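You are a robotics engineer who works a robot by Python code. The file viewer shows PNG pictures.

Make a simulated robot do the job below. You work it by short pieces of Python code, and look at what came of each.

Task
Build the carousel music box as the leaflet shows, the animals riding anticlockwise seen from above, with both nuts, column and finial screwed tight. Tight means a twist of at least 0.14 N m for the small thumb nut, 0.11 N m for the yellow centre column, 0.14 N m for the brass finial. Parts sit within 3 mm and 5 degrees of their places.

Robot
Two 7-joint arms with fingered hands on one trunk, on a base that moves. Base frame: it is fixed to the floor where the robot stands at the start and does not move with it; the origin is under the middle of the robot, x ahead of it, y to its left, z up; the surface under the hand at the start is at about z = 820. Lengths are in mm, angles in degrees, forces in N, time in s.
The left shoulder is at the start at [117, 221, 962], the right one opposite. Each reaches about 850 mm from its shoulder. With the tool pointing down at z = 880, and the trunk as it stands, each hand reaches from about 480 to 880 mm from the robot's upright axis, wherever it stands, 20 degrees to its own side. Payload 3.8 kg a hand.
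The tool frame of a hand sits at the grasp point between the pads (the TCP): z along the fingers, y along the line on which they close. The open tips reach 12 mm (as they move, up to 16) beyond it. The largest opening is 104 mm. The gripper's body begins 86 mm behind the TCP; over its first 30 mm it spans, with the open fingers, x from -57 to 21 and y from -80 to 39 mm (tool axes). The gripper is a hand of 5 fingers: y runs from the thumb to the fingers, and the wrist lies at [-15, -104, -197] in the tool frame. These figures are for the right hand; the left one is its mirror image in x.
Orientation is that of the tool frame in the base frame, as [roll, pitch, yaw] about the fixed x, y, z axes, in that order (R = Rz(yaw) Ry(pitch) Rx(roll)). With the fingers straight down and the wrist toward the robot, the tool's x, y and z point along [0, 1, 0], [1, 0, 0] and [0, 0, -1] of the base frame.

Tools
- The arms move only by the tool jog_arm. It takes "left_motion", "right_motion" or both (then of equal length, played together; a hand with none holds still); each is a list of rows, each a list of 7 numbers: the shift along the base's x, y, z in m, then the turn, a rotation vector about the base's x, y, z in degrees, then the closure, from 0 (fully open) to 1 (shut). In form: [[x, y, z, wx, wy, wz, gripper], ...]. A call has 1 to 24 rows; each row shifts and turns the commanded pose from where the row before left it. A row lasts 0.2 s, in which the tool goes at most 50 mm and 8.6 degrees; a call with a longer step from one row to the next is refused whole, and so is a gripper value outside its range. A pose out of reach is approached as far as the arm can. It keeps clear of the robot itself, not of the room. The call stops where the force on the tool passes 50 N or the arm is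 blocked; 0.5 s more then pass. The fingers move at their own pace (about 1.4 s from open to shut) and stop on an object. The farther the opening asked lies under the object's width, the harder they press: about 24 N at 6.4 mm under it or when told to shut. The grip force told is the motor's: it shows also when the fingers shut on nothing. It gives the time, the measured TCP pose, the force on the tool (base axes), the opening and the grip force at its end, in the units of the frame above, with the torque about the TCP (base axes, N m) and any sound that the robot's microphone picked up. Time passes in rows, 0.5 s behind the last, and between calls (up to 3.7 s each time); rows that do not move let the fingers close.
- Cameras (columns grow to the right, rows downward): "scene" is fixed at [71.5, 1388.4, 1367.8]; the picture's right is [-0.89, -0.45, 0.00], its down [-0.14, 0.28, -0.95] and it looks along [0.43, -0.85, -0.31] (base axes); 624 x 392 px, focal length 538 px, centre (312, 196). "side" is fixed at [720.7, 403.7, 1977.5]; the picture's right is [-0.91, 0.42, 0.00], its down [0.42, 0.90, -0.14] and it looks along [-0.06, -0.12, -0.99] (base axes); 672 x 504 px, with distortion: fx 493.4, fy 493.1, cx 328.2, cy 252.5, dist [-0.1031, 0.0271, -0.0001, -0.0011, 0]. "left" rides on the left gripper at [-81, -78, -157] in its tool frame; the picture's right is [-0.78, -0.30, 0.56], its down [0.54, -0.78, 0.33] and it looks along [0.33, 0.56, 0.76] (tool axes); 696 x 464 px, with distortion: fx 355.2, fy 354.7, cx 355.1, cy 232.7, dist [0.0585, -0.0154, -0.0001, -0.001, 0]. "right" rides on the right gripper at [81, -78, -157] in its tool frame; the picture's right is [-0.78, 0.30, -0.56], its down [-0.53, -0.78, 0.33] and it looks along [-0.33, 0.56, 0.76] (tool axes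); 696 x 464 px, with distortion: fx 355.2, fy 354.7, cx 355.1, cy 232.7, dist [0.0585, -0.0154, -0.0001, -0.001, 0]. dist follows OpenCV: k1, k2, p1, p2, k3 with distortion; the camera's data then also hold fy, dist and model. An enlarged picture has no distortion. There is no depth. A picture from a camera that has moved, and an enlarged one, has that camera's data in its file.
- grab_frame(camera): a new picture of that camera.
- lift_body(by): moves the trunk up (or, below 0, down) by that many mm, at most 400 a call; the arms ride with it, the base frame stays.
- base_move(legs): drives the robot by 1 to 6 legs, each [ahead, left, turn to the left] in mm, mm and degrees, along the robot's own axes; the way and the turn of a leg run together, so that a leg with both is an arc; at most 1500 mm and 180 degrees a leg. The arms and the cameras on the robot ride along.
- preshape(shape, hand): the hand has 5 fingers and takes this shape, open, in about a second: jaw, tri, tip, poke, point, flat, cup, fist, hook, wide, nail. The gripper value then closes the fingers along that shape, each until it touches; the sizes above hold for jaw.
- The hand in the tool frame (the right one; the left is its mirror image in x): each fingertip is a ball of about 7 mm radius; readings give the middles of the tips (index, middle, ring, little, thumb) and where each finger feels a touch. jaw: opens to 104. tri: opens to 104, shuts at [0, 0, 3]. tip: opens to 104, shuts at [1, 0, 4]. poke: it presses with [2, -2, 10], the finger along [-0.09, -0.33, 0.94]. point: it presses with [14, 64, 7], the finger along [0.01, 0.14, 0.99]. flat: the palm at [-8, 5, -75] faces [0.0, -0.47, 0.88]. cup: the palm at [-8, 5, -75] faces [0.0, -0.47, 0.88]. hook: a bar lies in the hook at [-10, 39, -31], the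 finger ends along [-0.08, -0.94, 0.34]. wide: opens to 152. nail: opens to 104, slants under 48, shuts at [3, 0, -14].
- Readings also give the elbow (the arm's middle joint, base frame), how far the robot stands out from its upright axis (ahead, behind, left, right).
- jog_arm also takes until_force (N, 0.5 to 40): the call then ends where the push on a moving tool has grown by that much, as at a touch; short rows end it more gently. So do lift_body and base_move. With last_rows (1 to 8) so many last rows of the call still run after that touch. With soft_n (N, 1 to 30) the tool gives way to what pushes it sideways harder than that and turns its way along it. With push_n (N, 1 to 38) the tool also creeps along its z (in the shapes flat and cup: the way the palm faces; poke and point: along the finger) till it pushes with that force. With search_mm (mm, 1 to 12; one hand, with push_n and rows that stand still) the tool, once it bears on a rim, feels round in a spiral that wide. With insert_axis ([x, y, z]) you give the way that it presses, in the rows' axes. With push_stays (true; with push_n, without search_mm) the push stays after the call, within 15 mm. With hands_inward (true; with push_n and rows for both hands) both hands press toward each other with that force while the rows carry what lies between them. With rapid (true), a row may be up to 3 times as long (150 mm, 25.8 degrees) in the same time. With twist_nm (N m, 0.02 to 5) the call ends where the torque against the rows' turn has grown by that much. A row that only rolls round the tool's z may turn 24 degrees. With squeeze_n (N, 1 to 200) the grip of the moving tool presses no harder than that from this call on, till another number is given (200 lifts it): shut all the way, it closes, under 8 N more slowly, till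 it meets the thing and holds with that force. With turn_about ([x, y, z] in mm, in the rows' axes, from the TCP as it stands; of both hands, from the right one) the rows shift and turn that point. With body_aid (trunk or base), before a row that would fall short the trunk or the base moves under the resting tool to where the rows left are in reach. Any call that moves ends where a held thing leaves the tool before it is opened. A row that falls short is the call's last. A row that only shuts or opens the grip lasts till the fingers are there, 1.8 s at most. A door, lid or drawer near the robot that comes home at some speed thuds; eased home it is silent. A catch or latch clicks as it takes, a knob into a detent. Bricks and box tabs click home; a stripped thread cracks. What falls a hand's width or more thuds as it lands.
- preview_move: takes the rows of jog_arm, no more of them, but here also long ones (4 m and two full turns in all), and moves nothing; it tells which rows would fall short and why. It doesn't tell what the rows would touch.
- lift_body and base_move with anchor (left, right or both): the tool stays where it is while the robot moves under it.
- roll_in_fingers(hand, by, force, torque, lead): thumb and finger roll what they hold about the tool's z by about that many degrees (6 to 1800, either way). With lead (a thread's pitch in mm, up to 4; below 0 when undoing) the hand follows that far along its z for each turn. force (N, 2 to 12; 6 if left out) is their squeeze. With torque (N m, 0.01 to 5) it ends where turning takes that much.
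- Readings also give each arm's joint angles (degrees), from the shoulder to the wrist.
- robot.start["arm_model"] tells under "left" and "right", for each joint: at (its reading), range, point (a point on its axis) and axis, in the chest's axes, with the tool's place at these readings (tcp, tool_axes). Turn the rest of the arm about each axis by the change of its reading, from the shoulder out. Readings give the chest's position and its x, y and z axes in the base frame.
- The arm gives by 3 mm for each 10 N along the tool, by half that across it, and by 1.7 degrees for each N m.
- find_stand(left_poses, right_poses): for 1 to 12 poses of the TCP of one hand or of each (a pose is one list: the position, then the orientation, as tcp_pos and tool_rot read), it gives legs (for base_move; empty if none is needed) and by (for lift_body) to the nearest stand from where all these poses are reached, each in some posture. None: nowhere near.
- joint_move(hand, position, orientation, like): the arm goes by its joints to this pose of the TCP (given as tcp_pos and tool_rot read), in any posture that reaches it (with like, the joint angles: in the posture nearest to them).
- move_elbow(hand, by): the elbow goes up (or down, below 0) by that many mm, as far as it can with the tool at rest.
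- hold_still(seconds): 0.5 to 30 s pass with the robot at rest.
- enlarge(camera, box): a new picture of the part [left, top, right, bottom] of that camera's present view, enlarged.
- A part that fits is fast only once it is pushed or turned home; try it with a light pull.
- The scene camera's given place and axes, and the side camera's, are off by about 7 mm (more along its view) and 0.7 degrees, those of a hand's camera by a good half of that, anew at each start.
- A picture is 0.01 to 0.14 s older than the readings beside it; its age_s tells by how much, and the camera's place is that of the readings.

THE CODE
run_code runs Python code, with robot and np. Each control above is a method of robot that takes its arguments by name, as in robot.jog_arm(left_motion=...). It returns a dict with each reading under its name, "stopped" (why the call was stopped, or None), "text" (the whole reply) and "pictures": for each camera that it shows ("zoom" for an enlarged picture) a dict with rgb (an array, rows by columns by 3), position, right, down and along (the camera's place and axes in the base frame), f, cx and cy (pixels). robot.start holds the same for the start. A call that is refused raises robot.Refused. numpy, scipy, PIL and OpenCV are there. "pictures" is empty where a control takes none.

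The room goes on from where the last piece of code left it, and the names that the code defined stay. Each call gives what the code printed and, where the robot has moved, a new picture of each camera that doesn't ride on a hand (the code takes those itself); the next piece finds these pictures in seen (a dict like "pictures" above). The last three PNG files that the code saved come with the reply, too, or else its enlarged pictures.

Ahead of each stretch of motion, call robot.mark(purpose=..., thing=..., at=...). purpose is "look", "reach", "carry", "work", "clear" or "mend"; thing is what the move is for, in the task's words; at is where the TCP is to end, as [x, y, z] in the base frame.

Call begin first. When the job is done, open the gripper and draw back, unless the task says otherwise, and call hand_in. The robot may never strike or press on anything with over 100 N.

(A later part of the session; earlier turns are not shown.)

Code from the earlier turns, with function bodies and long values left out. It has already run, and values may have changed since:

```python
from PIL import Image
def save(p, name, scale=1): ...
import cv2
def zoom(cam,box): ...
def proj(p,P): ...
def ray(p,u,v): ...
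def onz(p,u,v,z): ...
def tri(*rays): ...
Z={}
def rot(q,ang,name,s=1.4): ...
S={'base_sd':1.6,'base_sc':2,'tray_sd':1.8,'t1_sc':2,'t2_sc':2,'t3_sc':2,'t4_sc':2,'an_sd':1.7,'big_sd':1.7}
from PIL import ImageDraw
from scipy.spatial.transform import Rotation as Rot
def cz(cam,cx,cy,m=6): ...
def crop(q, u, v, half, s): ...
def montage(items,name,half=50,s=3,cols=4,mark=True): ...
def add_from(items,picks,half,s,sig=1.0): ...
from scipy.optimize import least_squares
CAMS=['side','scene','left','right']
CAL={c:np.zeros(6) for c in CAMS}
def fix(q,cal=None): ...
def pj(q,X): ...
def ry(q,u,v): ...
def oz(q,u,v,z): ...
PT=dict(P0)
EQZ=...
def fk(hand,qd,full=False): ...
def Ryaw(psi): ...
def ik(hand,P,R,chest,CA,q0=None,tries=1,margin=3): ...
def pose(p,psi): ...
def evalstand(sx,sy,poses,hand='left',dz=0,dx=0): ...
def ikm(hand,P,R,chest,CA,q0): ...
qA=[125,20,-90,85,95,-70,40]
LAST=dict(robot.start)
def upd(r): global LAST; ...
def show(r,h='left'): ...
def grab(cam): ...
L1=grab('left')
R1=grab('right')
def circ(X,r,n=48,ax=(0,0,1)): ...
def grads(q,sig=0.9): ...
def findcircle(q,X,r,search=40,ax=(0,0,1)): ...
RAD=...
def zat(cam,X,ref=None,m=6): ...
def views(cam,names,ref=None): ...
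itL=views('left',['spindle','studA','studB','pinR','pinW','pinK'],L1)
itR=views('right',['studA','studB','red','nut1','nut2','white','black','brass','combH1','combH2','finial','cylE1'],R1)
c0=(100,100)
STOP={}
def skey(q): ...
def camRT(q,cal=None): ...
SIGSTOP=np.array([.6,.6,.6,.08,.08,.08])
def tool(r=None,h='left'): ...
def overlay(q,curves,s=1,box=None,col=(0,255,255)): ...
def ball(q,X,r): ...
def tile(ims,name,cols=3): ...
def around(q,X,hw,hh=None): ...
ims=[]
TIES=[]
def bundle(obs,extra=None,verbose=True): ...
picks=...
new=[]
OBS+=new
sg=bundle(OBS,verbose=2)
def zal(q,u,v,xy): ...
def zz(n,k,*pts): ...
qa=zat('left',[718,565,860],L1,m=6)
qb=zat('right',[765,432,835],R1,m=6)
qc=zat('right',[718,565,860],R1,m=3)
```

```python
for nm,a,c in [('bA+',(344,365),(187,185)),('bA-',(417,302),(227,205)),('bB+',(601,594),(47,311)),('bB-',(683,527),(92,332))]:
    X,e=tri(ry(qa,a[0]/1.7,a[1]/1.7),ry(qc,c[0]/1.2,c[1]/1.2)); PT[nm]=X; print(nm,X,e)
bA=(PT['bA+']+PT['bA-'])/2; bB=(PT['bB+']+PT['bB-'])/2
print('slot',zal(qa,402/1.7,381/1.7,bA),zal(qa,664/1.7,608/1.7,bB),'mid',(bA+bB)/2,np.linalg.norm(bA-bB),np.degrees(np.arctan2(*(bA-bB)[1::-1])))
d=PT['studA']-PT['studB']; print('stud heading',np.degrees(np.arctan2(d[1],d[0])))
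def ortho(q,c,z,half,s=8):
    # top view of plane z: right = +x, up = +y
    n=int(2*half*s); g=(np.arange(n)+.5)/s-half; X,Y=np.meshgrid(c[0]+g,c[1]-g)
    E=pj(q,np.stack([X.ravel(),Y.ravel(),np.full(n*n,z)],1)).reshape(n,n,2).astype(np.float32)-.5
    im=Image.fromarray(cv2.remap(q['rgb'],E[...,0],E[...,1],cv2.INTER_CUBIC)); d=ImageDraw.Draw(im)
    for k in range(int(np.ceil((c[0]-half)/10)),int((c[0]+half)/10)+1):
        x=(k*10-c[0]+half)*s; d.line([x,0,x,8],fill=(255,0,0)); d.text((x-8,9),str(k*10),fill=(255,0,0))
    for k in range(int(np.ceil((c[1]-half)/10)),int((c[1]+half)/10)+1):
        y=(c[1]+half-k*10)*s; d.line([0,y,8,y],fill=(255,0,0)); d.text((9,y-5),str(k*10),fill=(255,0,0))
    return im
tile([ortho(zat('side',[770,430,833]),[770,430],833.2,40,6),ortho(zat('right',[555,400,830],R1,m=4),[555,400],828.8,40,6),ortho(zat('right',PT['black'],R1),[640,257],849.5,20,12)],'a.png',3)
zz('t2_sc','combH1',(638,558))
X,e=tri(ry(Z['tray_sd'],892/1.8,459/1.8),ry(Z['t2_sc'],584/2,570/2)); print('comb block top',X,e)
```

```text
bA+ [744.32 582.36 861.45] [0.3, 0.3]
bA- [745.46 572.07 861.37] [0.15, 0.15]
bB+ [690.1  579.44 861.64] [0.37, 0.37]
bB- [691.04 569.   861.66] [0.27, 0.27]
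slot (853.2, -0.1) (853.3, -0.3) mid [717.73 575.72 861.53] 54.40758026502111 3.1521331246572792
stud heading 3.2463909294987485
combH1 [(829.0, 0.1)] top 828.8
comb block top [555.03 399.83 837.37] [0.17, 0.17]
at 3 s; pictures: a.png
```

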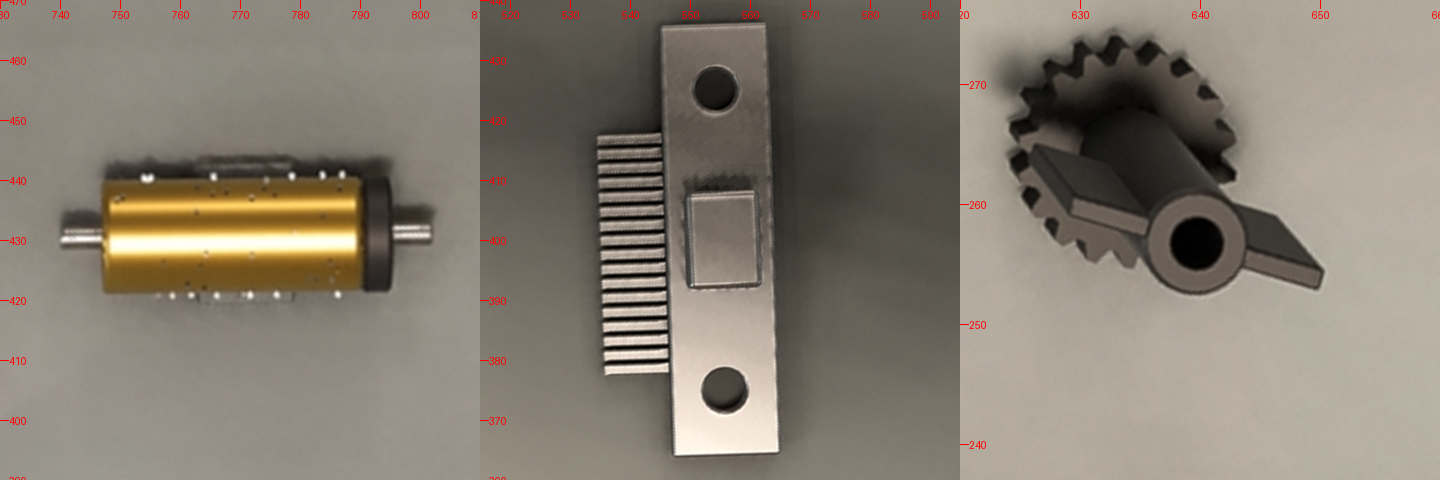

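```python
from scipy.spatial.transform import Slerp
GRIP={'left':0.0,'right':0.0}
def psi_of(R): return float(np.degrees(np.arctan2(R[1,1],R[0,1])))
def G(w): return float(np.clip(1-w/104.,0,1))
def plan(h,wps,n=None,smooth=1.6,start=None):
    """wps: dicts p, psi or R, g, v (mm per row). Returns rows."""
    p,R=start or tool(h=h); g=GRIP[h]; ts=[0.]; Ps=[p]; Rs=[R]; Gs=[g]
    for w in wps:
        p2=np.array(w['p'],float) if 'p' in w else Ps[-1]+np.array(w.get('d',[0,0,0]),float)
        R2=w['R'] if 'R' in w else (Ryaw(w['psi']) if 'psi' in w else Rs[-1])
        ang=np.degrees(Rot.from_matrix(R2@Rs[-1].T).magnitude())
        dt=max(np.linalg.norm(p2-Ps[-1])/w.get('v',45),ang/w.get('wv',8.0),w.get('t',0.05))
        ts.append(ts[-1]+dt); Ps.append(p2); Rs.append(R2); Gs.append(w.get('g',Gs[-1]))
    ts=np.array(ts); T=ts[-1]; N=n or int(np.ceil(T+smooth)); sl=Slerp(ts,Rot.from_matrix(np.array(Rs))); Ps=np.array(Ps)
    out=[]; pp=p; Rp=Rot.from_matrix(R)
    for i in range(1,N+1):
        tt=np.clip(i/N*(T+smooth)-np.linspace(0,smooth,15),0,T)
        P=np.array([np.interp(tt,ts,Ps[:,k]).mean() for k in range(3)]); Rr=sl(tt).mean(); gg=float(np.clip(np.interp(tt,ts,Gs).mean(),0,1))
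        out.append([*((P-pp)/1000).tolist(),*np.degrees((Rr*Rp.inv()).as_rotvec()).tolist(),round(gg,4)]); pp=P; Rp=Rr
    return out
def jog(h,rows,quiet=False,**kw):
    for i in range(0,len(rows),24):
        r=upd(robot.jog_arm(**{h+'_motion':rows[i:i+24]},**kw)); GRIP[h]=rows[i:i+24][-1][6]
        if r['stopped']: break
    if not quiet: show(r,h); extra_text(r)
    return r
KNOWN=('time','left_','right_','trunk travel','robot x','stands out','chest ')
def extra_text(r):
    for l in r['text'].split('\n'):
        if l and (not l.startswith(KNOWN) or 'touch' in l or 'mean' in l): print('  >',l)
def jog2(L,Rr,**kw):
    r=upd(robot.jog_arm(left_motion=L,right_motion=Rr,**kw)); GRIP['left']=L[-1][6]; GRIP['right']=Rr[-1][6]; show(r,'left'); show(r,'right'); extra_text(r); return r
def pv(h,rows): print(robot.preview_move(**{h+'_motion':rows[:24]})['text'])
def nopic(): Image.new('RGB',(8,8)).save('n.png')
wl=[dict(p=[610,330,960],psi=55,g=G(40)),dict(p=[639.6,256.9,885],psi=68,g=G(30),v=35)]
Lr=plan('left',wl); Rr=plan('right',[dict(p=[540,-70,1085],psi=0),dict(t=5)],n=len(Lr)); print(len(Lr))
print(robot.preview_move(left_motion=Lr,right_motion=Rr)['text']); nopic()
```

```text
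15
left hand would fall short: row 10, 11, 12, 13, 14, 15 (row 10: joint 2, 6 at its end (1 is at the shoulder); short by 27.0 mm and 3.0 degrees; the last pose is in reach with the trunk moved by -50.0 mm; with body_aid the robot looks for a place from which the rows are in reach)
left fingertips at the last pose, as now bent (base frame): [[660.0, 309.0, 883.0], [629.0, 255.0, 931.0], [613.0, 259.0, 939.0], [602.0, 261.0, 942.0], [616.0, 201.0, 884.0]]
right fingertips at the last pose, as now bent (base frame): [[599.0, -64.0, 1082.0], [600.0, -81.0, 1081.0], [600.0, -98.0, 1085.0], [598.0, -113.0, 1104.0], [482.0, -70.0, 1083.0]]
at 3 s; pictures: scene, side, n.png
```

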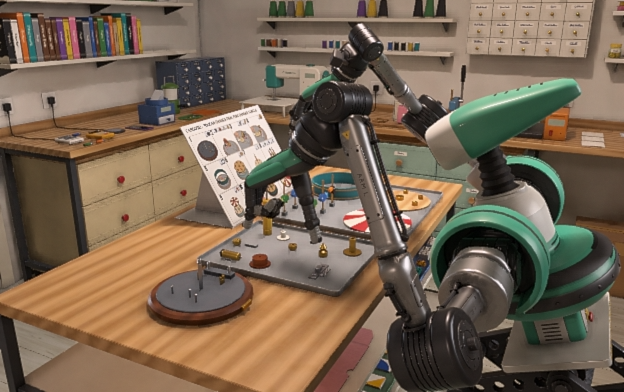

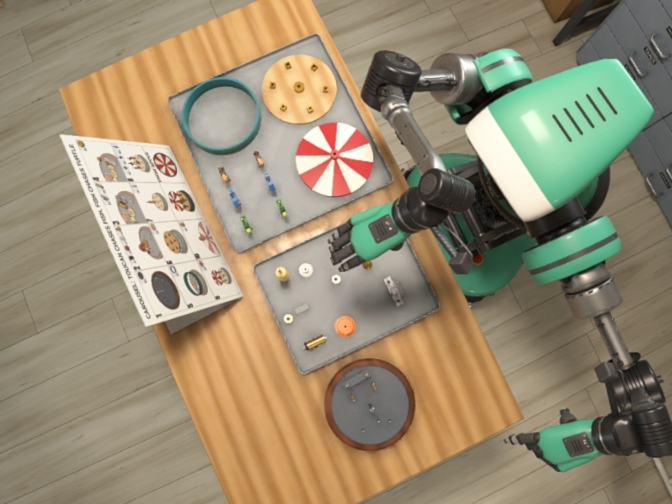

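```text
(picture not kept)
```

```python
def chest(): return np.array(LAST['chest position']),np.array(LAST['chest axes'])
def fkw(h,q):
    c,A=chest(); P,T,pts=fk(h,q,True); return A.T@P+c,A.T@T,[A.T@x+c for x in pts]
c,A=chest()
e,qT,mg=ikm('left',[639.6,256.9,915],Ryaw(68),c,A,qA); print(e,qT,mg)
q0=np.array(LAST['left_joint angles'])
for s_ in np.linspace(0,1,11):
    P,T,pts=fkw('left',q0+(qT-q0)*s_); print(np.round(P),'tilt',round(np.degrees(np.arccos(-T[2,2]))),'psi',round(psi_of(T)),'el',np.round(pts[3]))
nopic()
```

```text
0.0044345037133622 [ 155.08   -6.51 -119.23   70.39  113.28 -103.25  127.57] 11.748608609620788
code22:9: RuntimeWarning: invalid value encountered in arccos
  P,T,pts=fkw('left',q0+(qT-q0)*s_); print(np.round(P),'tilt',round(np.degrees(np.arccos(-T[2,2]))),'psi',round(psi_of(T)),'el',np.round(pts[3]))
Traceback (most recent call last):
  File "code22", line 9, in <module>
    P,T,pts=fkw('left',q0+(qT-q0)*s_); print(np.round(P),'tilt',round(np.degrees(np.arccos(-T[2,2]))),'psi',round(psi_of(T)),'el',np.round(pts[3]))
                                                                ~~~~~^^^^^^^^^^^^^^^^^^^^^^^^^^^^^^^^
ValueError: cannot convert float NaN to integer
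at 3 s; pictures: none, as the robot has not moved
```

```python
def jpath(h,qT):
    q0=np.array(LAST[h+'_joint angles'])
    for s_ in np.linspace(0,1,9):
        P,T,pts=fkw(h,q0+(qT-q0)*s_); print(np.round(P),'tilt',round(np.degrees(np.arccos(np.clip(-T[2,2],-1,1)))),'psi',round(psi_of(T)),'el',np.round(pts[3]))
jpath('left',qT)
e,qT2,mg=ikm('left',[600,430,980],Ryaw(20),c,A,qA); print(e,qT2,mg); jpath('left',qT2)
```

```text
[ 455.  736. 1066.] tilt 0 psi 0 el [201. 794. 972.]
[485. 733. 998.] tilt 26 psi 7 el [217. 788. 912.]
[538. 674. 951.] tilt 48 psi 2 el [266. 767. 866.]
[589. 566. 938.] tilt 63 psi -9 el [335. 730. 852.]
[608. 433. 949.] tilt 69 psi -18 el [405. 679. 875.]
[591. 308. 952.] tilt 65 psi -8 el [456. 620. 932.]
[567. 226. 927.] tilt 52 psi 26 el [ 473.  557. 1007.]
[580. 210. 895.] tilt 30 psi 50 el [ 456.  497. 1083.]
[640. 257. 915.] tilt 0 psi 68 el [ 409.  441. 1146.]
0.0016351381708267269 [150.73  47.96 -93.83 114.42  86.49 -98.76  82.44] 16.2359998097873
[ 455.  736. 1066.] tilt 0 psi 0 el [201. 794. 972.]
[ 477.  727. 1034.] tilt 9 psi 5 el [210. 793. 947.]
[ 508.  697. 1010.] tilt 17 psi 7 el [234. 789. 927.]
[541. 648. 997.] tilt 22 psi 6 el [268. 780. 919.]
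[567. 585. 994.] tilt 24 psi 5 el [305. 768. 927.]
[582. 519. 995.] tilt 22 psi 5 el [340. 752. 952.]
[588. 464. 993.] tilt 17 psi 7 el [364. 734. 992.]
[592. 431. 986.] tilt 10 psi 12 el [ 372.  716. 1042.]
[600. 430. 980.] tilt 0 psi 20 el [ 361.  697. 1095.]
at 3 s; pictures: none, as the robot has not moved
```

```python
robot.mark(purpose='clear',thing='right hand, out of the left hand\'s way',at=[540,-70,1085])
r=jog('right',plan('right',[dict(p=[540,-70,1085],psi=0)]))
robot.mark(purpose='reach',thing='black governor gear',at=[640,257,885])
r=upd(robot.joint_move(hand='left',position=[600,430,980],orientation=[180,0,110],like=[float(x) for x in qT2])); show(r); extra_text(r); print(r['left_joint angles'],r['left_elbow'],r['chest position'])
wl=[dict(p=[630,285,925],psi=62,g=G(40)),dict(p=[639.6,256.9,880],psi=68,g=G(30),v=30)]
Lr=plan('left',wl); pv('left',Lr)
L2=grab('left'); save(L2,'a.png',1.2)
```

```text
t 6.5 stop: None | pos [540.4, -70.4, 1083.9] rot [-180.0, -0.1, 89.9] F [0.3, -0.4, -0.4] M [-0.01, -0.02, -0.02] w 103.6 g 0.0
  > right joints allow a turn about the tool's z of: [30.0, -20.0]
t 12.0 stop: None | pos [598.6, 431.9, 978.9] rot [-179.8, -0.1, 109.9] F [-0.1, 0.0, 0.4] M [-0.02, 0.0, 0.01] w 98.8 g 0.0
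[147.9, 48.2, -91.3, 114.6, 85.4, -100.1, 82.2] [365.4, 696.2, 1088.8] [151.5, 280.0, 978.1]
every row is in reach
left fingertips at the last pose, as now bent (base frame): [[663.0, 309.0, 879.0], [631.0, 254.0, 928.0], [615.0, 258.0, 936.0], [604.0, 260.0, 942.0], [619.0, 199.0, 879.0]]
at 12 s; pictures: scene, side, a.png
```

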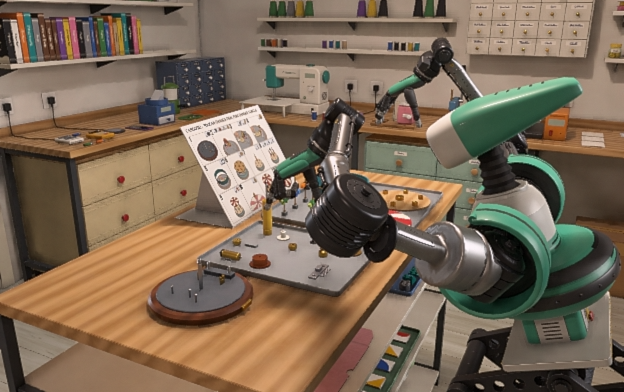

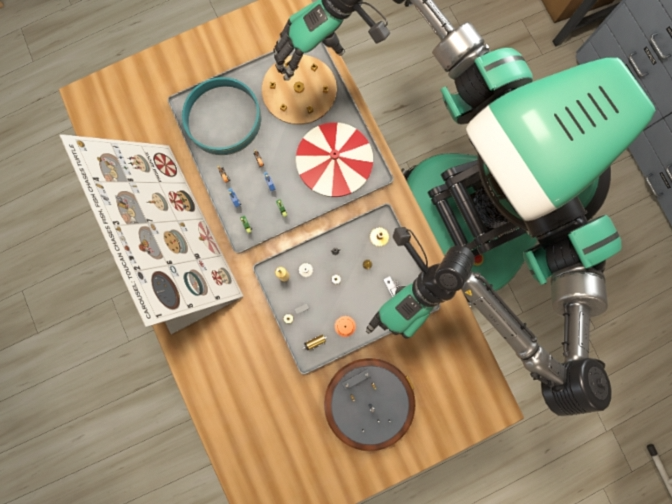

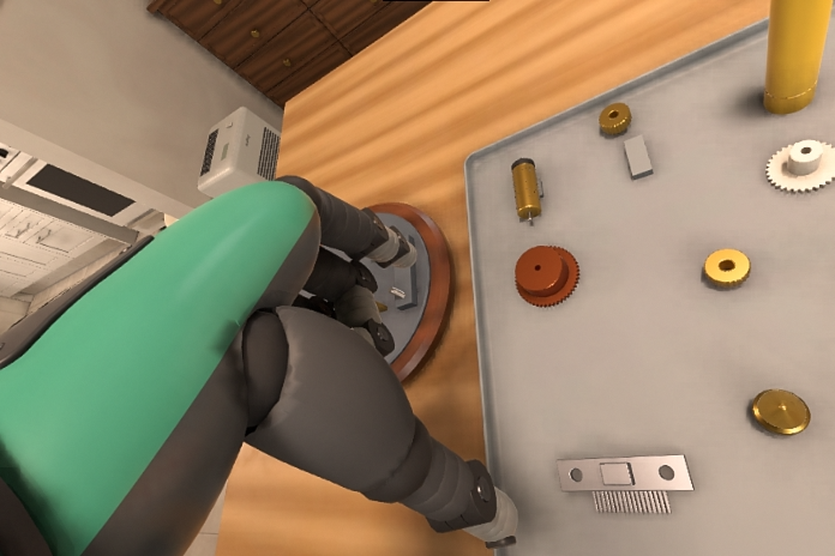

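```python
it=views('left',['red','nut1','nut2','white','combH1','combH2'],L2)
r=jog('left',Lr); print(r['left_joint angles'],r['left_fingertips'])
L3=grab('left'); save(L3,'b.png',1.2)
it2=views('left',['black','white','nut1','nut2','red'],L3)
montage(it+it2,'a.png',half=50,s=2,cols=6)
p,R=tool(); ims=[]
for cam in ('scene','left'):
    q=zat(cam,[640,257,875],m=6 if cam=='scene' else 3); ims.append(overlay(q,[ball(q,p+R@np.array(LAST['left_fingertips'][i]),7) for i in (0,4)],1))
tile(ims,'c.png')
```

```text
t 14.3 stop: None | pos [639.3, 255.8, 881.3] rot [179.9, 0.2, 158.2] F [-0.8, 0.4, -0.5] M [0.0, 0.0, 0.01] w 32.3 g 8.0
  > left joints allow a turn about the tool's z of: [230.0, -40.0]
[142.6, -2.1, -107.2, 73.2, 98.2, -110.0, 133.9] [[-1.1, 17.7, 3.1], [9.2, -4.3, -47.9], [24.5, -6.4, -56.3], [35.8, -8.8, -61.5], [-0.4, -21.7, 2.4]]
at 14 s; pictures: scene, side, b.png, a.png, c.png
```

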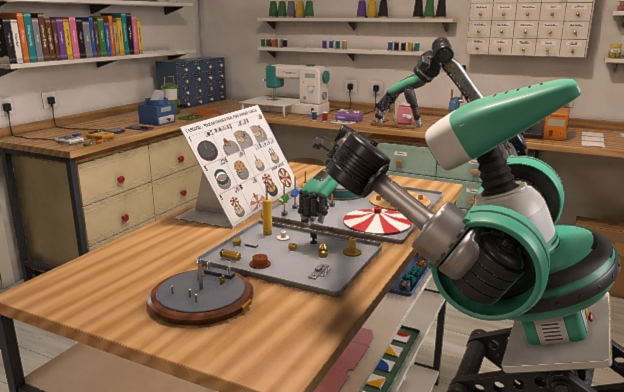

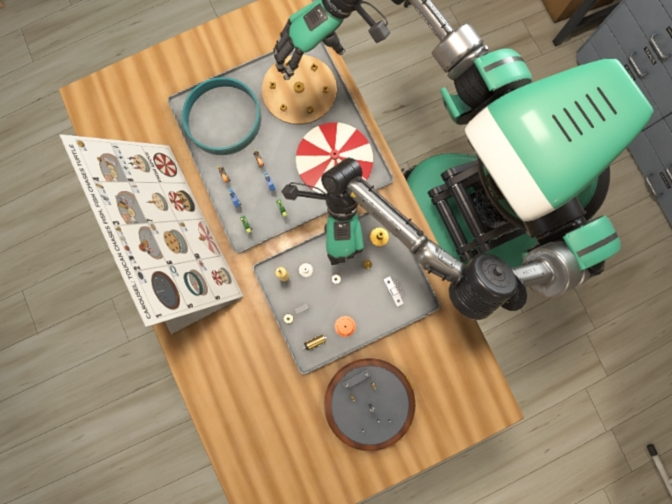

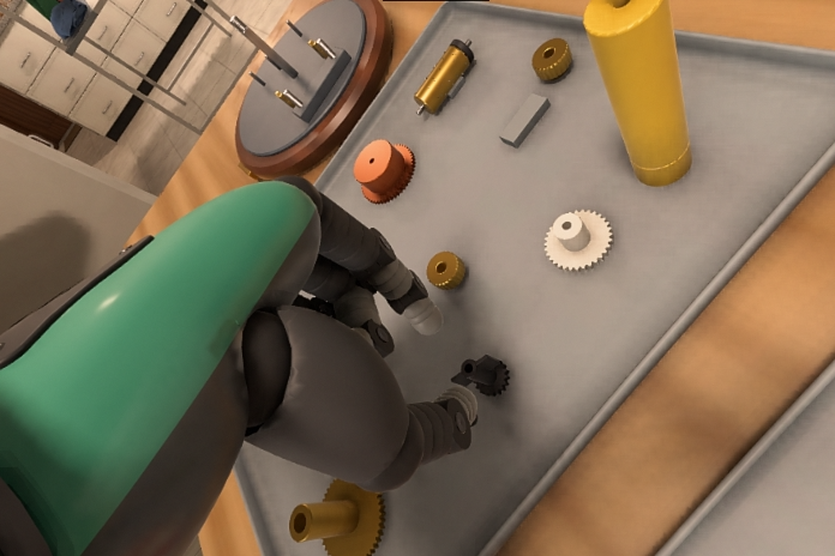

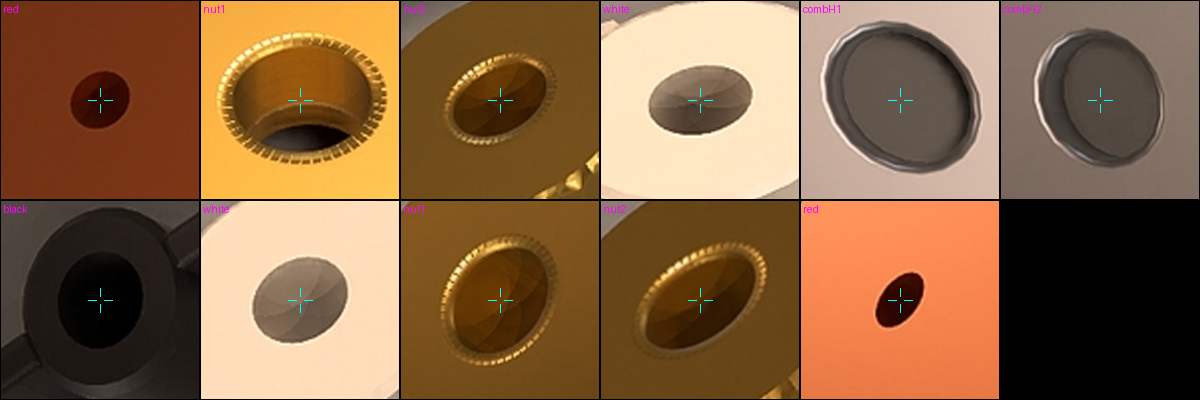

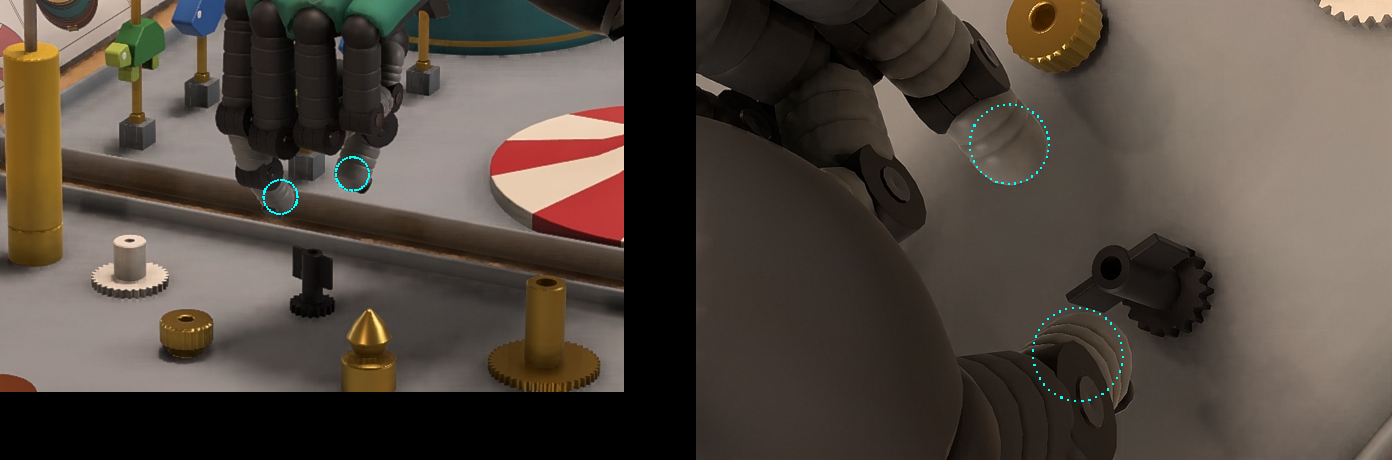

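```python
for lab,q,u,v in it+it2: OBS.append((lab,q,u,v,1.0 if lab in('red','white','black') else 2.0))
sg=bundle(OBS,verbose=2)
for n in ['spindle','pinK','black']: print(n,PT[n],sg[n])
r=robot.grab_frame(camera='left'); print(r.keys(), r['text']); nopic()
```

```text
side [-2.68  1.66 -5.84  0.34 -0.12 -0.45] +- [1.67 1.52 1.39 0.08 0.09 0.08]
scene [-1.57  1.35 12.03 -0.15  0.1  -0.28] +- [1.5  1.25 1.7  0.06 0.07 0.07]
left [-3.08  4.29 13.41  0.08 -0.08 -0.14] +- [0.56 0.56 0.64 0.09 0.09 0.08]
right [ 1.08  3.39  1.27 -0.02  0.12  0.27] +- [0.59 0.62 0.74 0.1  0.1  0.09]
  left [ 304.3  377.2 1222.6] [ 0.03 -0.49 -0.21 -0.03 -0.01 -0.05]
  left [ 379.1  654.7 1221.7] [-0.55  0.15  0.44  0.03  0.02  0.07]
  left [ 554.9  327.4 1136.7] [ 0.5  -0.35  0.14 -0.03 -0.06 -0.02]
  left [ 686.1  152.6 1038.2] [ 0.3   0.33  0.09  0.02 -0.01 -0.02]
  right [ 454.4  124.  1275.6] [-0.88  0.04 -0.43 -0.    0.02  0.02]
  right [ 525.8  402.7 1274.3] [ 0.31  0.3  -0.02  0.04 -0.   -0.04]
rms 0.42 worst [('turN', 'scene', [-0.1, -0.6]), ('tipleft0_1', 'scene', [-1.6, 2.3]), ('tipleft4_1', 'side', [-1.1, 2.3]), ('pinR', 'scene', [-0.6, -0.1]), ('studA', 'left', [-0.8, -1.6])]
spindle [715.02 610.3  910.55] [0.55 0.55 0.65]
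pinK [689.96 658.6  861.18] [0.58 0.58 0.67]
black [638.98 256.79 849.92] [0.52 0.51 0.7 ]
dict_keys(['stopped', 'text', 'taken', 'pictures']) taken
at 14 s; pictures: n.png
```

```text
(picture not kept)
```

```python
def truetool(q,h='left'):
    p,R=tool(h=h); s=STOP.get(skey(q),np.zeros(6)); t=np.array(q['position']); sR=Rot.from_rotvec(np.radians(s[3:])).as_matrix()
    return t+sR@(p-t)+s[:3], sR@R
PIN=np.array([-0.5,0,3.3])
p,R=truetool(L3); Rg=Ryaw(69); tgt=np.array([*PT['black'][:2],843.0])-Rg@PIN
rows=plan('left',[dict(p=tgt+[0,0,15],R=Rg,g=G(22),v=18),dict(p=tgt,v=12,g=G(20))],start=(p,R))
r=jog('left',rows); print(r['left_fingertips'], tgt)
r=jog('left',[[0,0,0,0,0,0,1.0]],squeeze_n=10); print(r['text'])
L4=grab('left'); a=zat('left',[639,257,840],L4,m=4); b=zat('scene',[639,257,850]); tile([Image.fromarray(a['rgb']),Image.fromarray(b['rgb'])],'a.png')
```

```text
t 15.6 stop: None | pos [639.4, 256.8, 845.4] rot [179.6, -0.1, 158.9] F [0.5, 0.6, 0.0] M [-0.04, 0.0, -0.05] w 20.7 g 0.0
  > left joints allow a turn about the tool's z of: [230.0, -50.0]
[[0.5, 16.8, 4.4], [8.8, -4.1, -46.7], [24.6, -6.8, -55.1], [35.8, -8.8, -61.5], [0.3, -18.6, 3.3]] [638.51 256.97 846.3 ]
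t 16.7 stop: None | pos [639.5, 256.8, 845.8] rot [179.6, -0.1, 158.9] F [-0.6, 0.6, 0.2] M [0.04, 0.01, 0.02] w 5.2 g 10.1
  > left_mean force: [-0.28, -0.01, 0.18]
  > left_touch: [[0.3, 6.1, 3.7], -, -, -, [2.1, -3.5, 2.4]]
  > right_mean force: [0.25, -0.09, 0.11]
  > left joints allow a turn about the tool's z of: [230.0, -50.0]
time: 16.7
left_tcp_pos: [639.5, 256.8, 845.8]
left_tool_rot: [179.6, -0.1, 158.9]
left_ft_force: [-0.6, 0.6, 0.2]
left_mean force: [-0.28, -0.01, 0.18]
left_moment: [0.04, 0.01, 0.02]
left_width: 5.2
left_grasp_force: 10.1
left_shape: tip
left_fingertips: [[-0.9, 10.4, 3.4], [7.6, -4.5, -49.1], [25.9, -7.0, -57.7], [35.8, -8.2, -63.5], [0.0, -9.0, 3.0]]
left_touch: [[0.3, 6.1, 3.7], -, -, -, [2.1, -3.5, 2.4]]
left_joint angles: [138.4, -1.8, -107.4, 75.3, 95.6, -109.3, 137.3]
left_elbow: [456.3, 460.3, 1080.7]
right_tcp_pos: [540.4, -70.9, 1085.3]
right_tool_rot: [-180.0, -0.1, 89.9]
right_ft_force: [-0.2, 0.2, -1.0]
right_mean force: [0.25, -0.09, 0.11]
right_moment: [0.0, 0.01, -0.04]
right_width: 103.6
right_grasp_force: 0.0
right_shape: jaw
right_fingertips: [[5.8, 58.0, 2.1], [-11.3, 59.3, 4.2], [-27.6, 59.4, 0.1], [-43.1, 56.4, -19.1], [-0.4, -59.1, 1.4]]
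right_joint angles: [146.9, 74.2, -69.6, 103.7, -86.3, 107.7, -150.1]
right_elbow: [269.6, -214.6, 1030.4]
left joints allow a turn about the tool's z of: [230.0, -50.0]
trunk travel left (down, up): [-69.0, 387.0]
robot x, y, heading: [75.5, 278.3, -0.1]
stands out: [603.0, 363.0, 360.0, 563.0]
chest position: [152.2, 278.5, 975.2]
chest axes: [[0.9247, -0.0031, -0.3806], [0.0034, 1.0, 0.0001], [0.3806, -0.0014, 0.9247]]
at 17 s; pictures: scene, side, a.png
```

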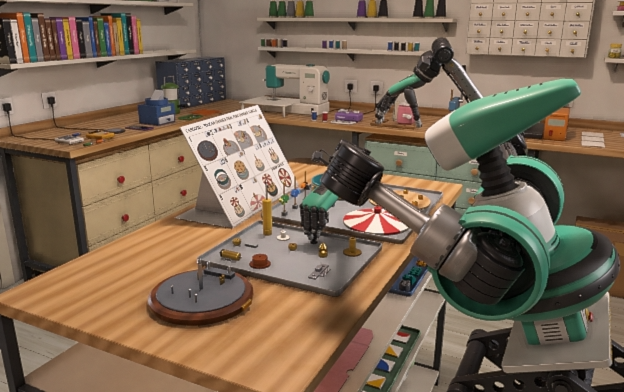

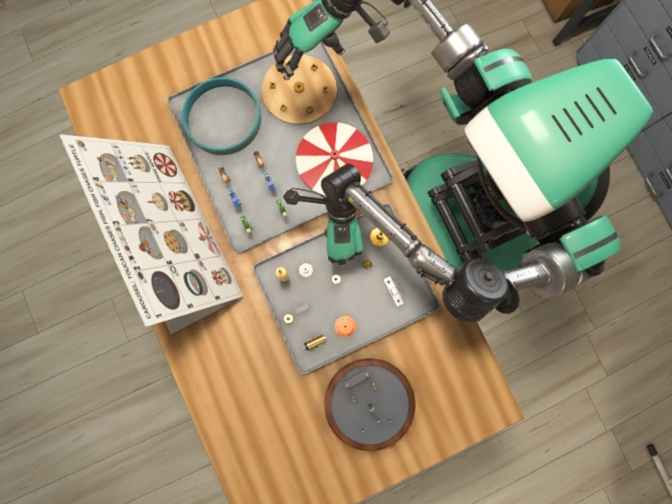

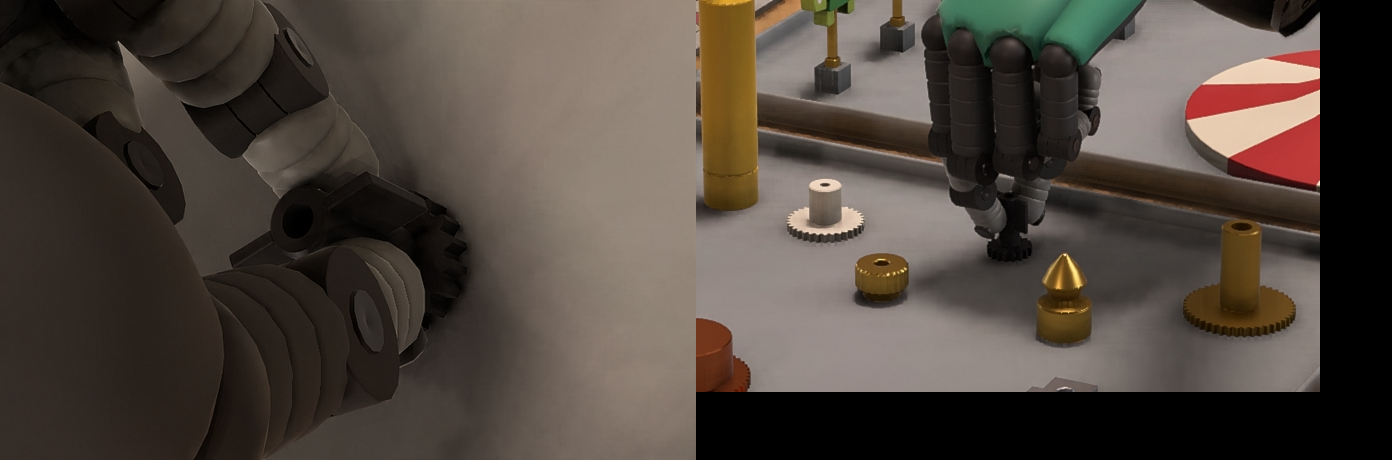

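```python
robot.mark(purpose='carry',thing='black governor gear',at=[690,659,866])
Rg=Ryaw(22); tgt=np.array([*PT['pinK'][:2],861.2+4+18.7])-Rg@PIN
rows=plan('left',[dict(d=[0,0,35],v=20),dict(p=[650,420,945],psi=48),dict(p=[672,620,940],R=Rg),dict(p=tgt+[0,0,25],v=30),dict(p=tgt,v=15)])
print(len(rows)); r=jog('left',rows); print(r['left_joint angles'],tgt)
L5=grab('left'); a=zat('left',PT['pinK']+[0,0,12],L5,m=4); b=zat('scene',PT['pinK']+[0,0,22]); save(a,'a.png',1.3); save(b,'b.png',2); save(L5,'c.png')
```

```text
16
t 20.2 stop: None | pos [690.3, 658.3, 888.1] rot [-179.7, 0.0, 112.1] F [1.0, -0.6, 0.1] M [0.0, 0.0, 0.02] w 4.6 g 4.5
  > left_touch: [[-0.1, 6.2, 4.1], -, -, -, [0.9, -3.5, 2.6]]
  > left joints allow a turn about the tool's z of: [130.0, -110.0]
[142.4, 71.8, -105.7, 101.7, 73.0, -78.0, 52.3] [689.77 659.07 887.2 ]
at 20 s; pictures: scene, side, a.png, b.png, c.png
```

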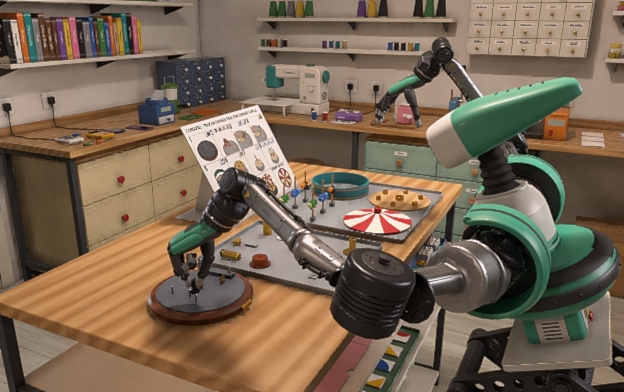

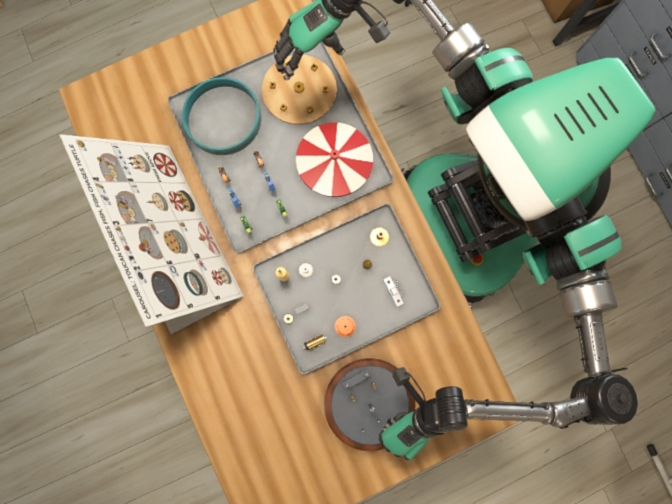

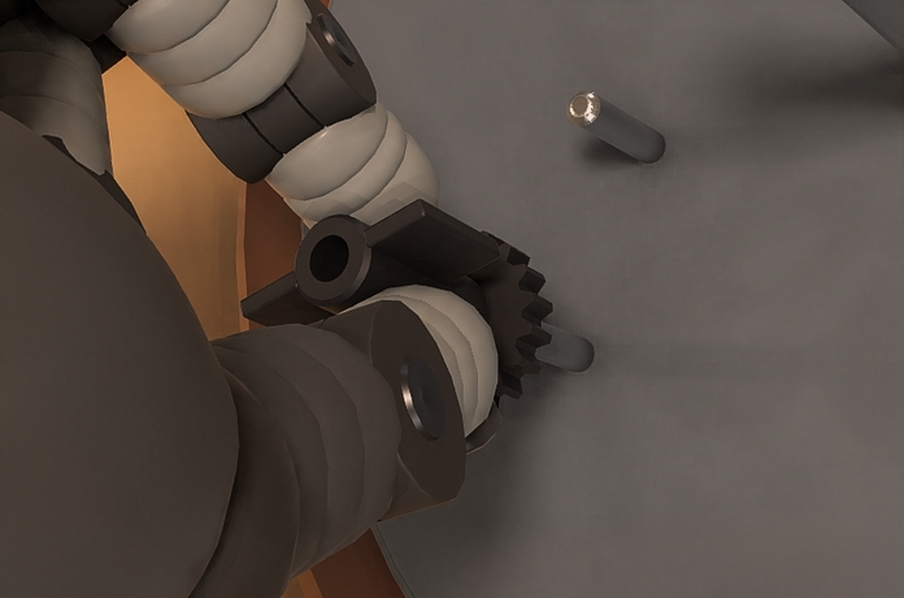

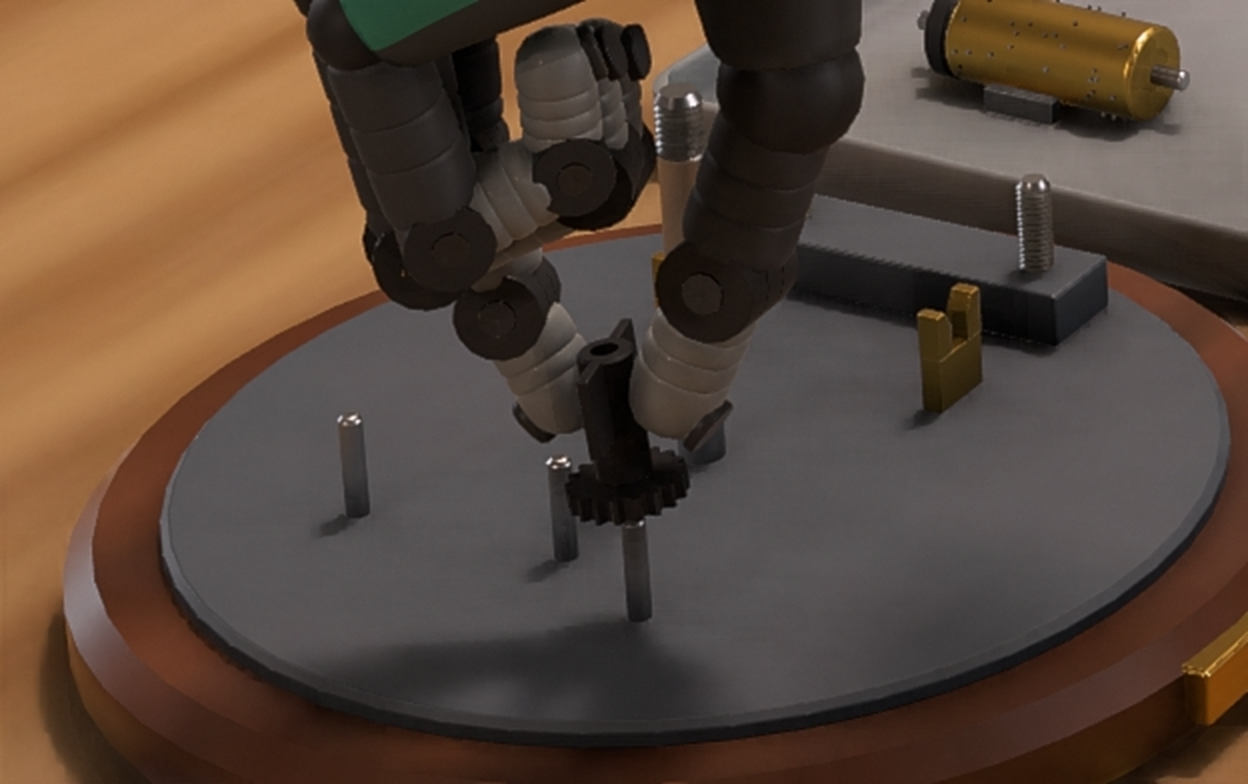

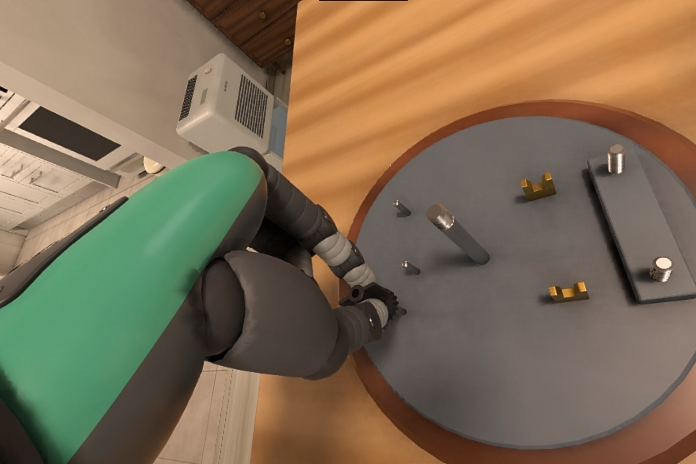

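```python
RAD.update({'pinW':1.05,'pinR':1.05,'pinK':1.05,'spindle':2.9,'studA':2.0,'studB':2.0})
it=views('left',['pinW','pinR','spindle','studA','studB'],L5)
montage(it,'a.png',half=50,s=2,cols=5)
def big(q,X,hw,hh,s,name=None,gain=1.0,curves=()):
    b=around(q,X,hw,hh); qq=dict(q); qq['rgb']=(255*(q['rgb']/255.)**(1/gain)).astype(np.uint8)
    im=overlay(qq,curves,s,b); 
    if name: im.save(name)
    return im,(q,b,s)
def px(V,x,y): q,b,s=V; return q,b[0]+x/s,b[1]+y/s
X=PT['pinK']+[0,0,16]
qa=zat('left',X,L5,m=6); qb=zat('scene',X)
i1,V1=big(qa,X,200,150,1.8,gain=1.7); i2,V2=big(qb,X,50,60,4.5,gain=1.7); tile([i1,i2],'b.png')
```

```text
at 20 s; pictures: a.png, b.png
```

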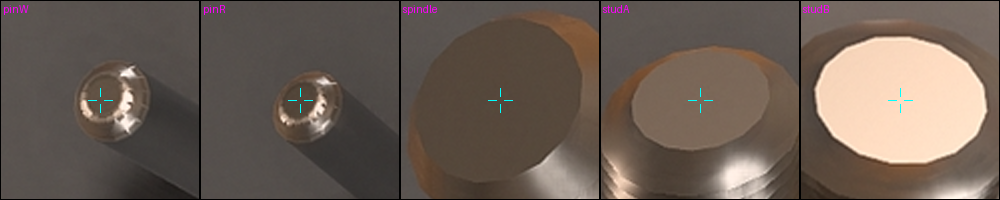

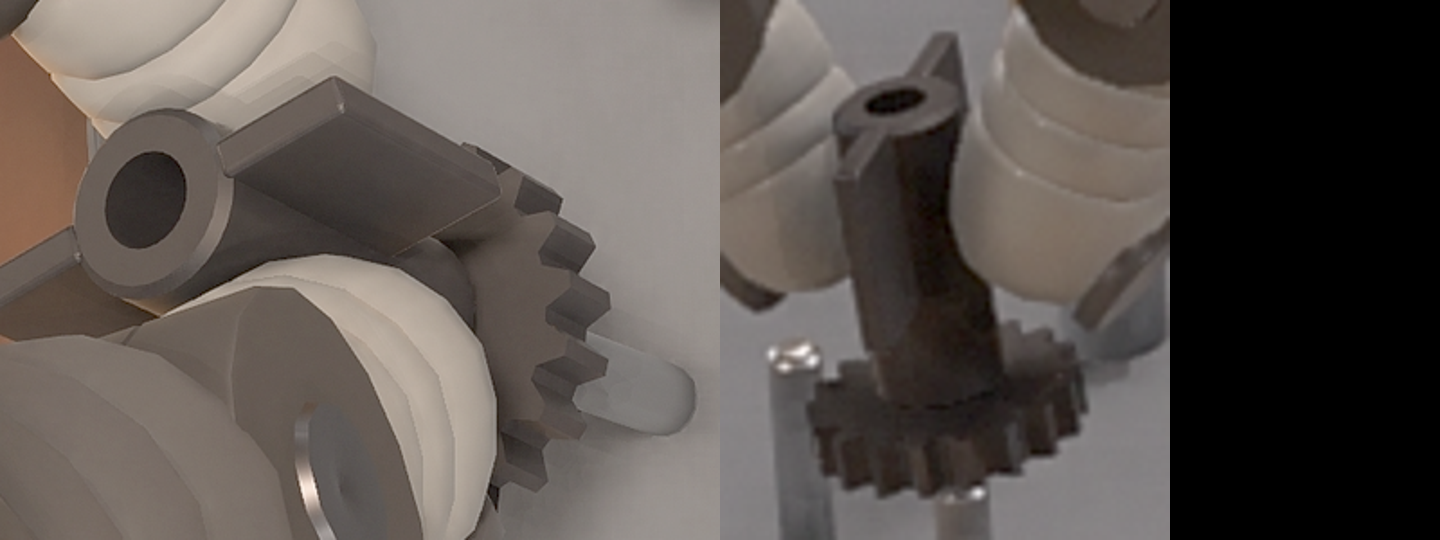

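```python
def locate(it,sig=1.5,keep=True):
    """pose of the hand camera at this stop from known features"""
    q0=it[0][1]; k=skey(q0)
    def f(s):
        STOP[k]=s; return np.concatenate([(pj(q,PT[n])[0]-[u,v])/sig for n,q,u,v in it]+[s/SIGSTOP])
    s=least_squares(f,np.zeros(6),loss='soft_l1',diff_step=None,x_scale=SIGSTOP); f(s.x)
    print('stop',s.x,'res',{it[i][0]:np.round(s.fun[2*i:2*i+2]*sig,1).tolist() for i in range(len(it))})
    if keep:
        for n,q,u,v in it: OBS.append((n,q,u,v,sig))
def axis_of(x): a=np.array([np.tan(np.radians(x[3])),np.tan(np.radians(x[4])),1]); return a/np.linalg.norm(a)
def fitrev(obs,x0,prior=(5,5,5,6,6)):
    rays=[ry(*o[1]) for o in obs]; x0=np.array(x0,float)
    def f(x):
        B=x[:3]; a=axis_of(x); r=[]
        for o,(c,d) in zip(obs,rays):
            sig=0.08 if o[1][0]['cam'] in('left','right') else 0.15
            if o[0]=='pt':
                e=np.cross(B+a*o[2]-c,d); r+=list(e/sig)
            elif o[0]=='circ':
                C=circ(B+a*o[3],o[2],720,a)-c; e=np.linalg.norm(np.cross(C,d),axis=1).min()
                X=c+d*((B+a*o[3]-c)@a)/(d@a); r.append(np.sign(np.linalg.norm(X-B-a*o[3])-o[2])*e/sig/1.5)
            elif o[0]=='sil':
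                n=np.cross(a,d); n/=np.linalg.norm(n); r.append((abs((c-B)@n)-o[2])/sig/1.5)
        return np.concatenate([r,(x-x0)/prior])
    s=least_squares(f,x0,loss='soft_l1',diff_step=None,jac='3-point'); sg=np.sqrt(np.diag(np.linalg.inv(s.jac.T@s.jac)))
    print('bottom',s.x[:3],'tilt',s.x[3:],'+-',sg,'rms',round(float(np.sqrt((s.fun[:-5]**2).mean())),2),'max',round(float(np.abs(s.fun[:-5]).max()),1))
    return s.x
def revcurves(x,cs): a=axis_of(x); return [circ(x[:3]+a*h,r,40,a) for r,h in cs]
locate(it)
ob=[('pt',px(V1,146,200),26),('pt',px(V2,176,101),26)]
ob+=[('circ',px(V1,*p),9.5,0) for p in [(563,204),(595,253),(610,310),(607,369),(586,428),(547,480)]]
ob+=[('circ',px(V1,*p),9.5,4) for p in [(557,222),(571,279),(567,340),(545,398),(503,452)]]
ob+=[('sil',px(V2,*p),4.2) for p in [(282,370),(275,320),(157,375)]]
ob+=[('circ',px(V2,*p),9.5,4) for p in [(88,405),(363,368)]]+[('circ',px(V2,*p),9.5,0) for p in [(124,491),(165,497),(212,497),(294,474),(332,455),(361,431)]]
x=fitrev(ob,[690,658.6,865.5,0,0]); print('pin',PT['pinK'])
cs=revcurves(x,[(2.3,26),(4.2,26),(9.5,0),(9.5,4)])
tile([big(qa,X,200,150,1.5,gain=1.7,curves=cs)[0],big(qb,X,50,60,3.7,gain=1.7,curves=cs)[0]],'b.png')
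```

```text
stop [ 0.92  0.18 -1.8   0.01 -0.01 -0.03] res {'pinW': [1.7, -2.1], 'pinR': [-0.4, 0.8], 'spindle': [-0.0, -0.5], 'studA': [-0.3, 0.1], 'studB': [-0.1, 0.7]}
bottom [689.22 659.8  865.36] tilt [5.   2.03] +- [0.09 0.07 0.08 0.27 0.29] rms 0.86 max 2.7
pin [689.96 658.6  861.18]
at 20 s; pictures: b.png
```

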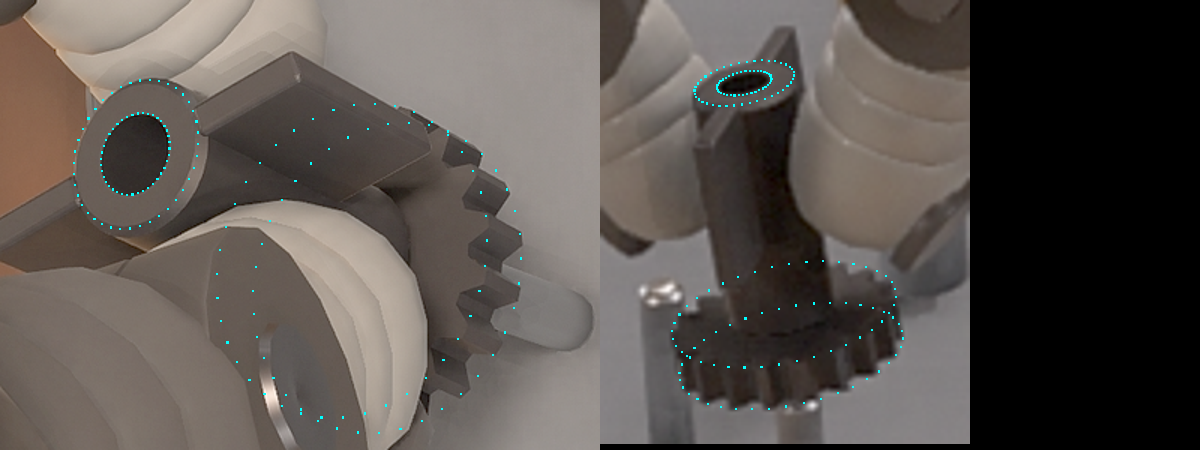

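```python
def rot_to_z(a):
    v=np.cross(a,[0,0,1]); s=np.linalg.norm(v); return Rot.from_rotvec(v/max(s,1e-9)*np.arcsin(s)).as_matrix()
def align_rows(x,target,q,h='left',v=4,wv=3,dyaw=0,then=()):
    p,R=truetool(q,h); dR=Rot.from_euler('z',dyaw,degrees=True).as_matrix()@rot_to_z(axis_of(x))
    p2=np.array(target)+dR@(p-x[:3])
    return plan(h,[dict(p=p2,R=dR@R,v=v,wv=wv)]+list(then),start=(p,R),smooth=1.0)
def inhand(x,q,h='left'):
    p,R=truetool(q,h); return R.T@(x[:3]-p), R.T@axis_of(x)
def predict(ih,q,h='left'):
    p,R=truetool(q,h); a=R@ih[1]; return np.r_[p+R@ih[0],np.degrees(np.arctan(a[:2]/a[2]))]
IH=inhand(x,L5)
r=jog('left',align_rows(x,PT['pinK']+[0,0,1.2],L5))
L6=grab('left'); it=views('left',['pinW','pinR','spindle','studA','studB'],L6); locate(it)
x=predict(IH,L6); print(x,x[:3]-PT['pinK'])
X=PT['pinK']+[0,0,13]; qa=zat('left',X,L6,m=6); qb=zat('scene',X); cs=revcurves(x,[(2.3,26),(4.2,26),(9.5,0),(9.5,4)])
tile([big(qa,X,200,150,1.5,gain=1.7,curves=cs)[0],big(qb,X,50,60,3.7,gain=1.7,curves=cs)[0]],'b.png')
```

```text
t 21.1 stop: None | pos [688.8, 656.8, 883.7] rot [175.0, -0.2, 112.2] F [-0.4, 0.3, 0.3] M [-0.02, 0.01, -0.01] w 4.6 g 4.1
  > left_touch: [[-0.3, 5.0, 4.9], -, -, -, [1.0, -2.6, 2.7]]
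  > left joints allow a turn about the tool's z of: [140.0, -130.0]
stop [ 1.07  0.36 -0.42 -0.02 -0.03  0.04] res {'pinW': [0.3, -0.1], 'pinR': [0.3, 0.4], 'spindle': [0.3, 0.4], 'studA': [-0.4, -1.0], 'studB': [-0.2, 0.0]}
[689.59 659.25 862.28   0.13  -0.12] [-0.38  0.65  1.1 ]
at 21 s; pictures: scene, side, b.png
```

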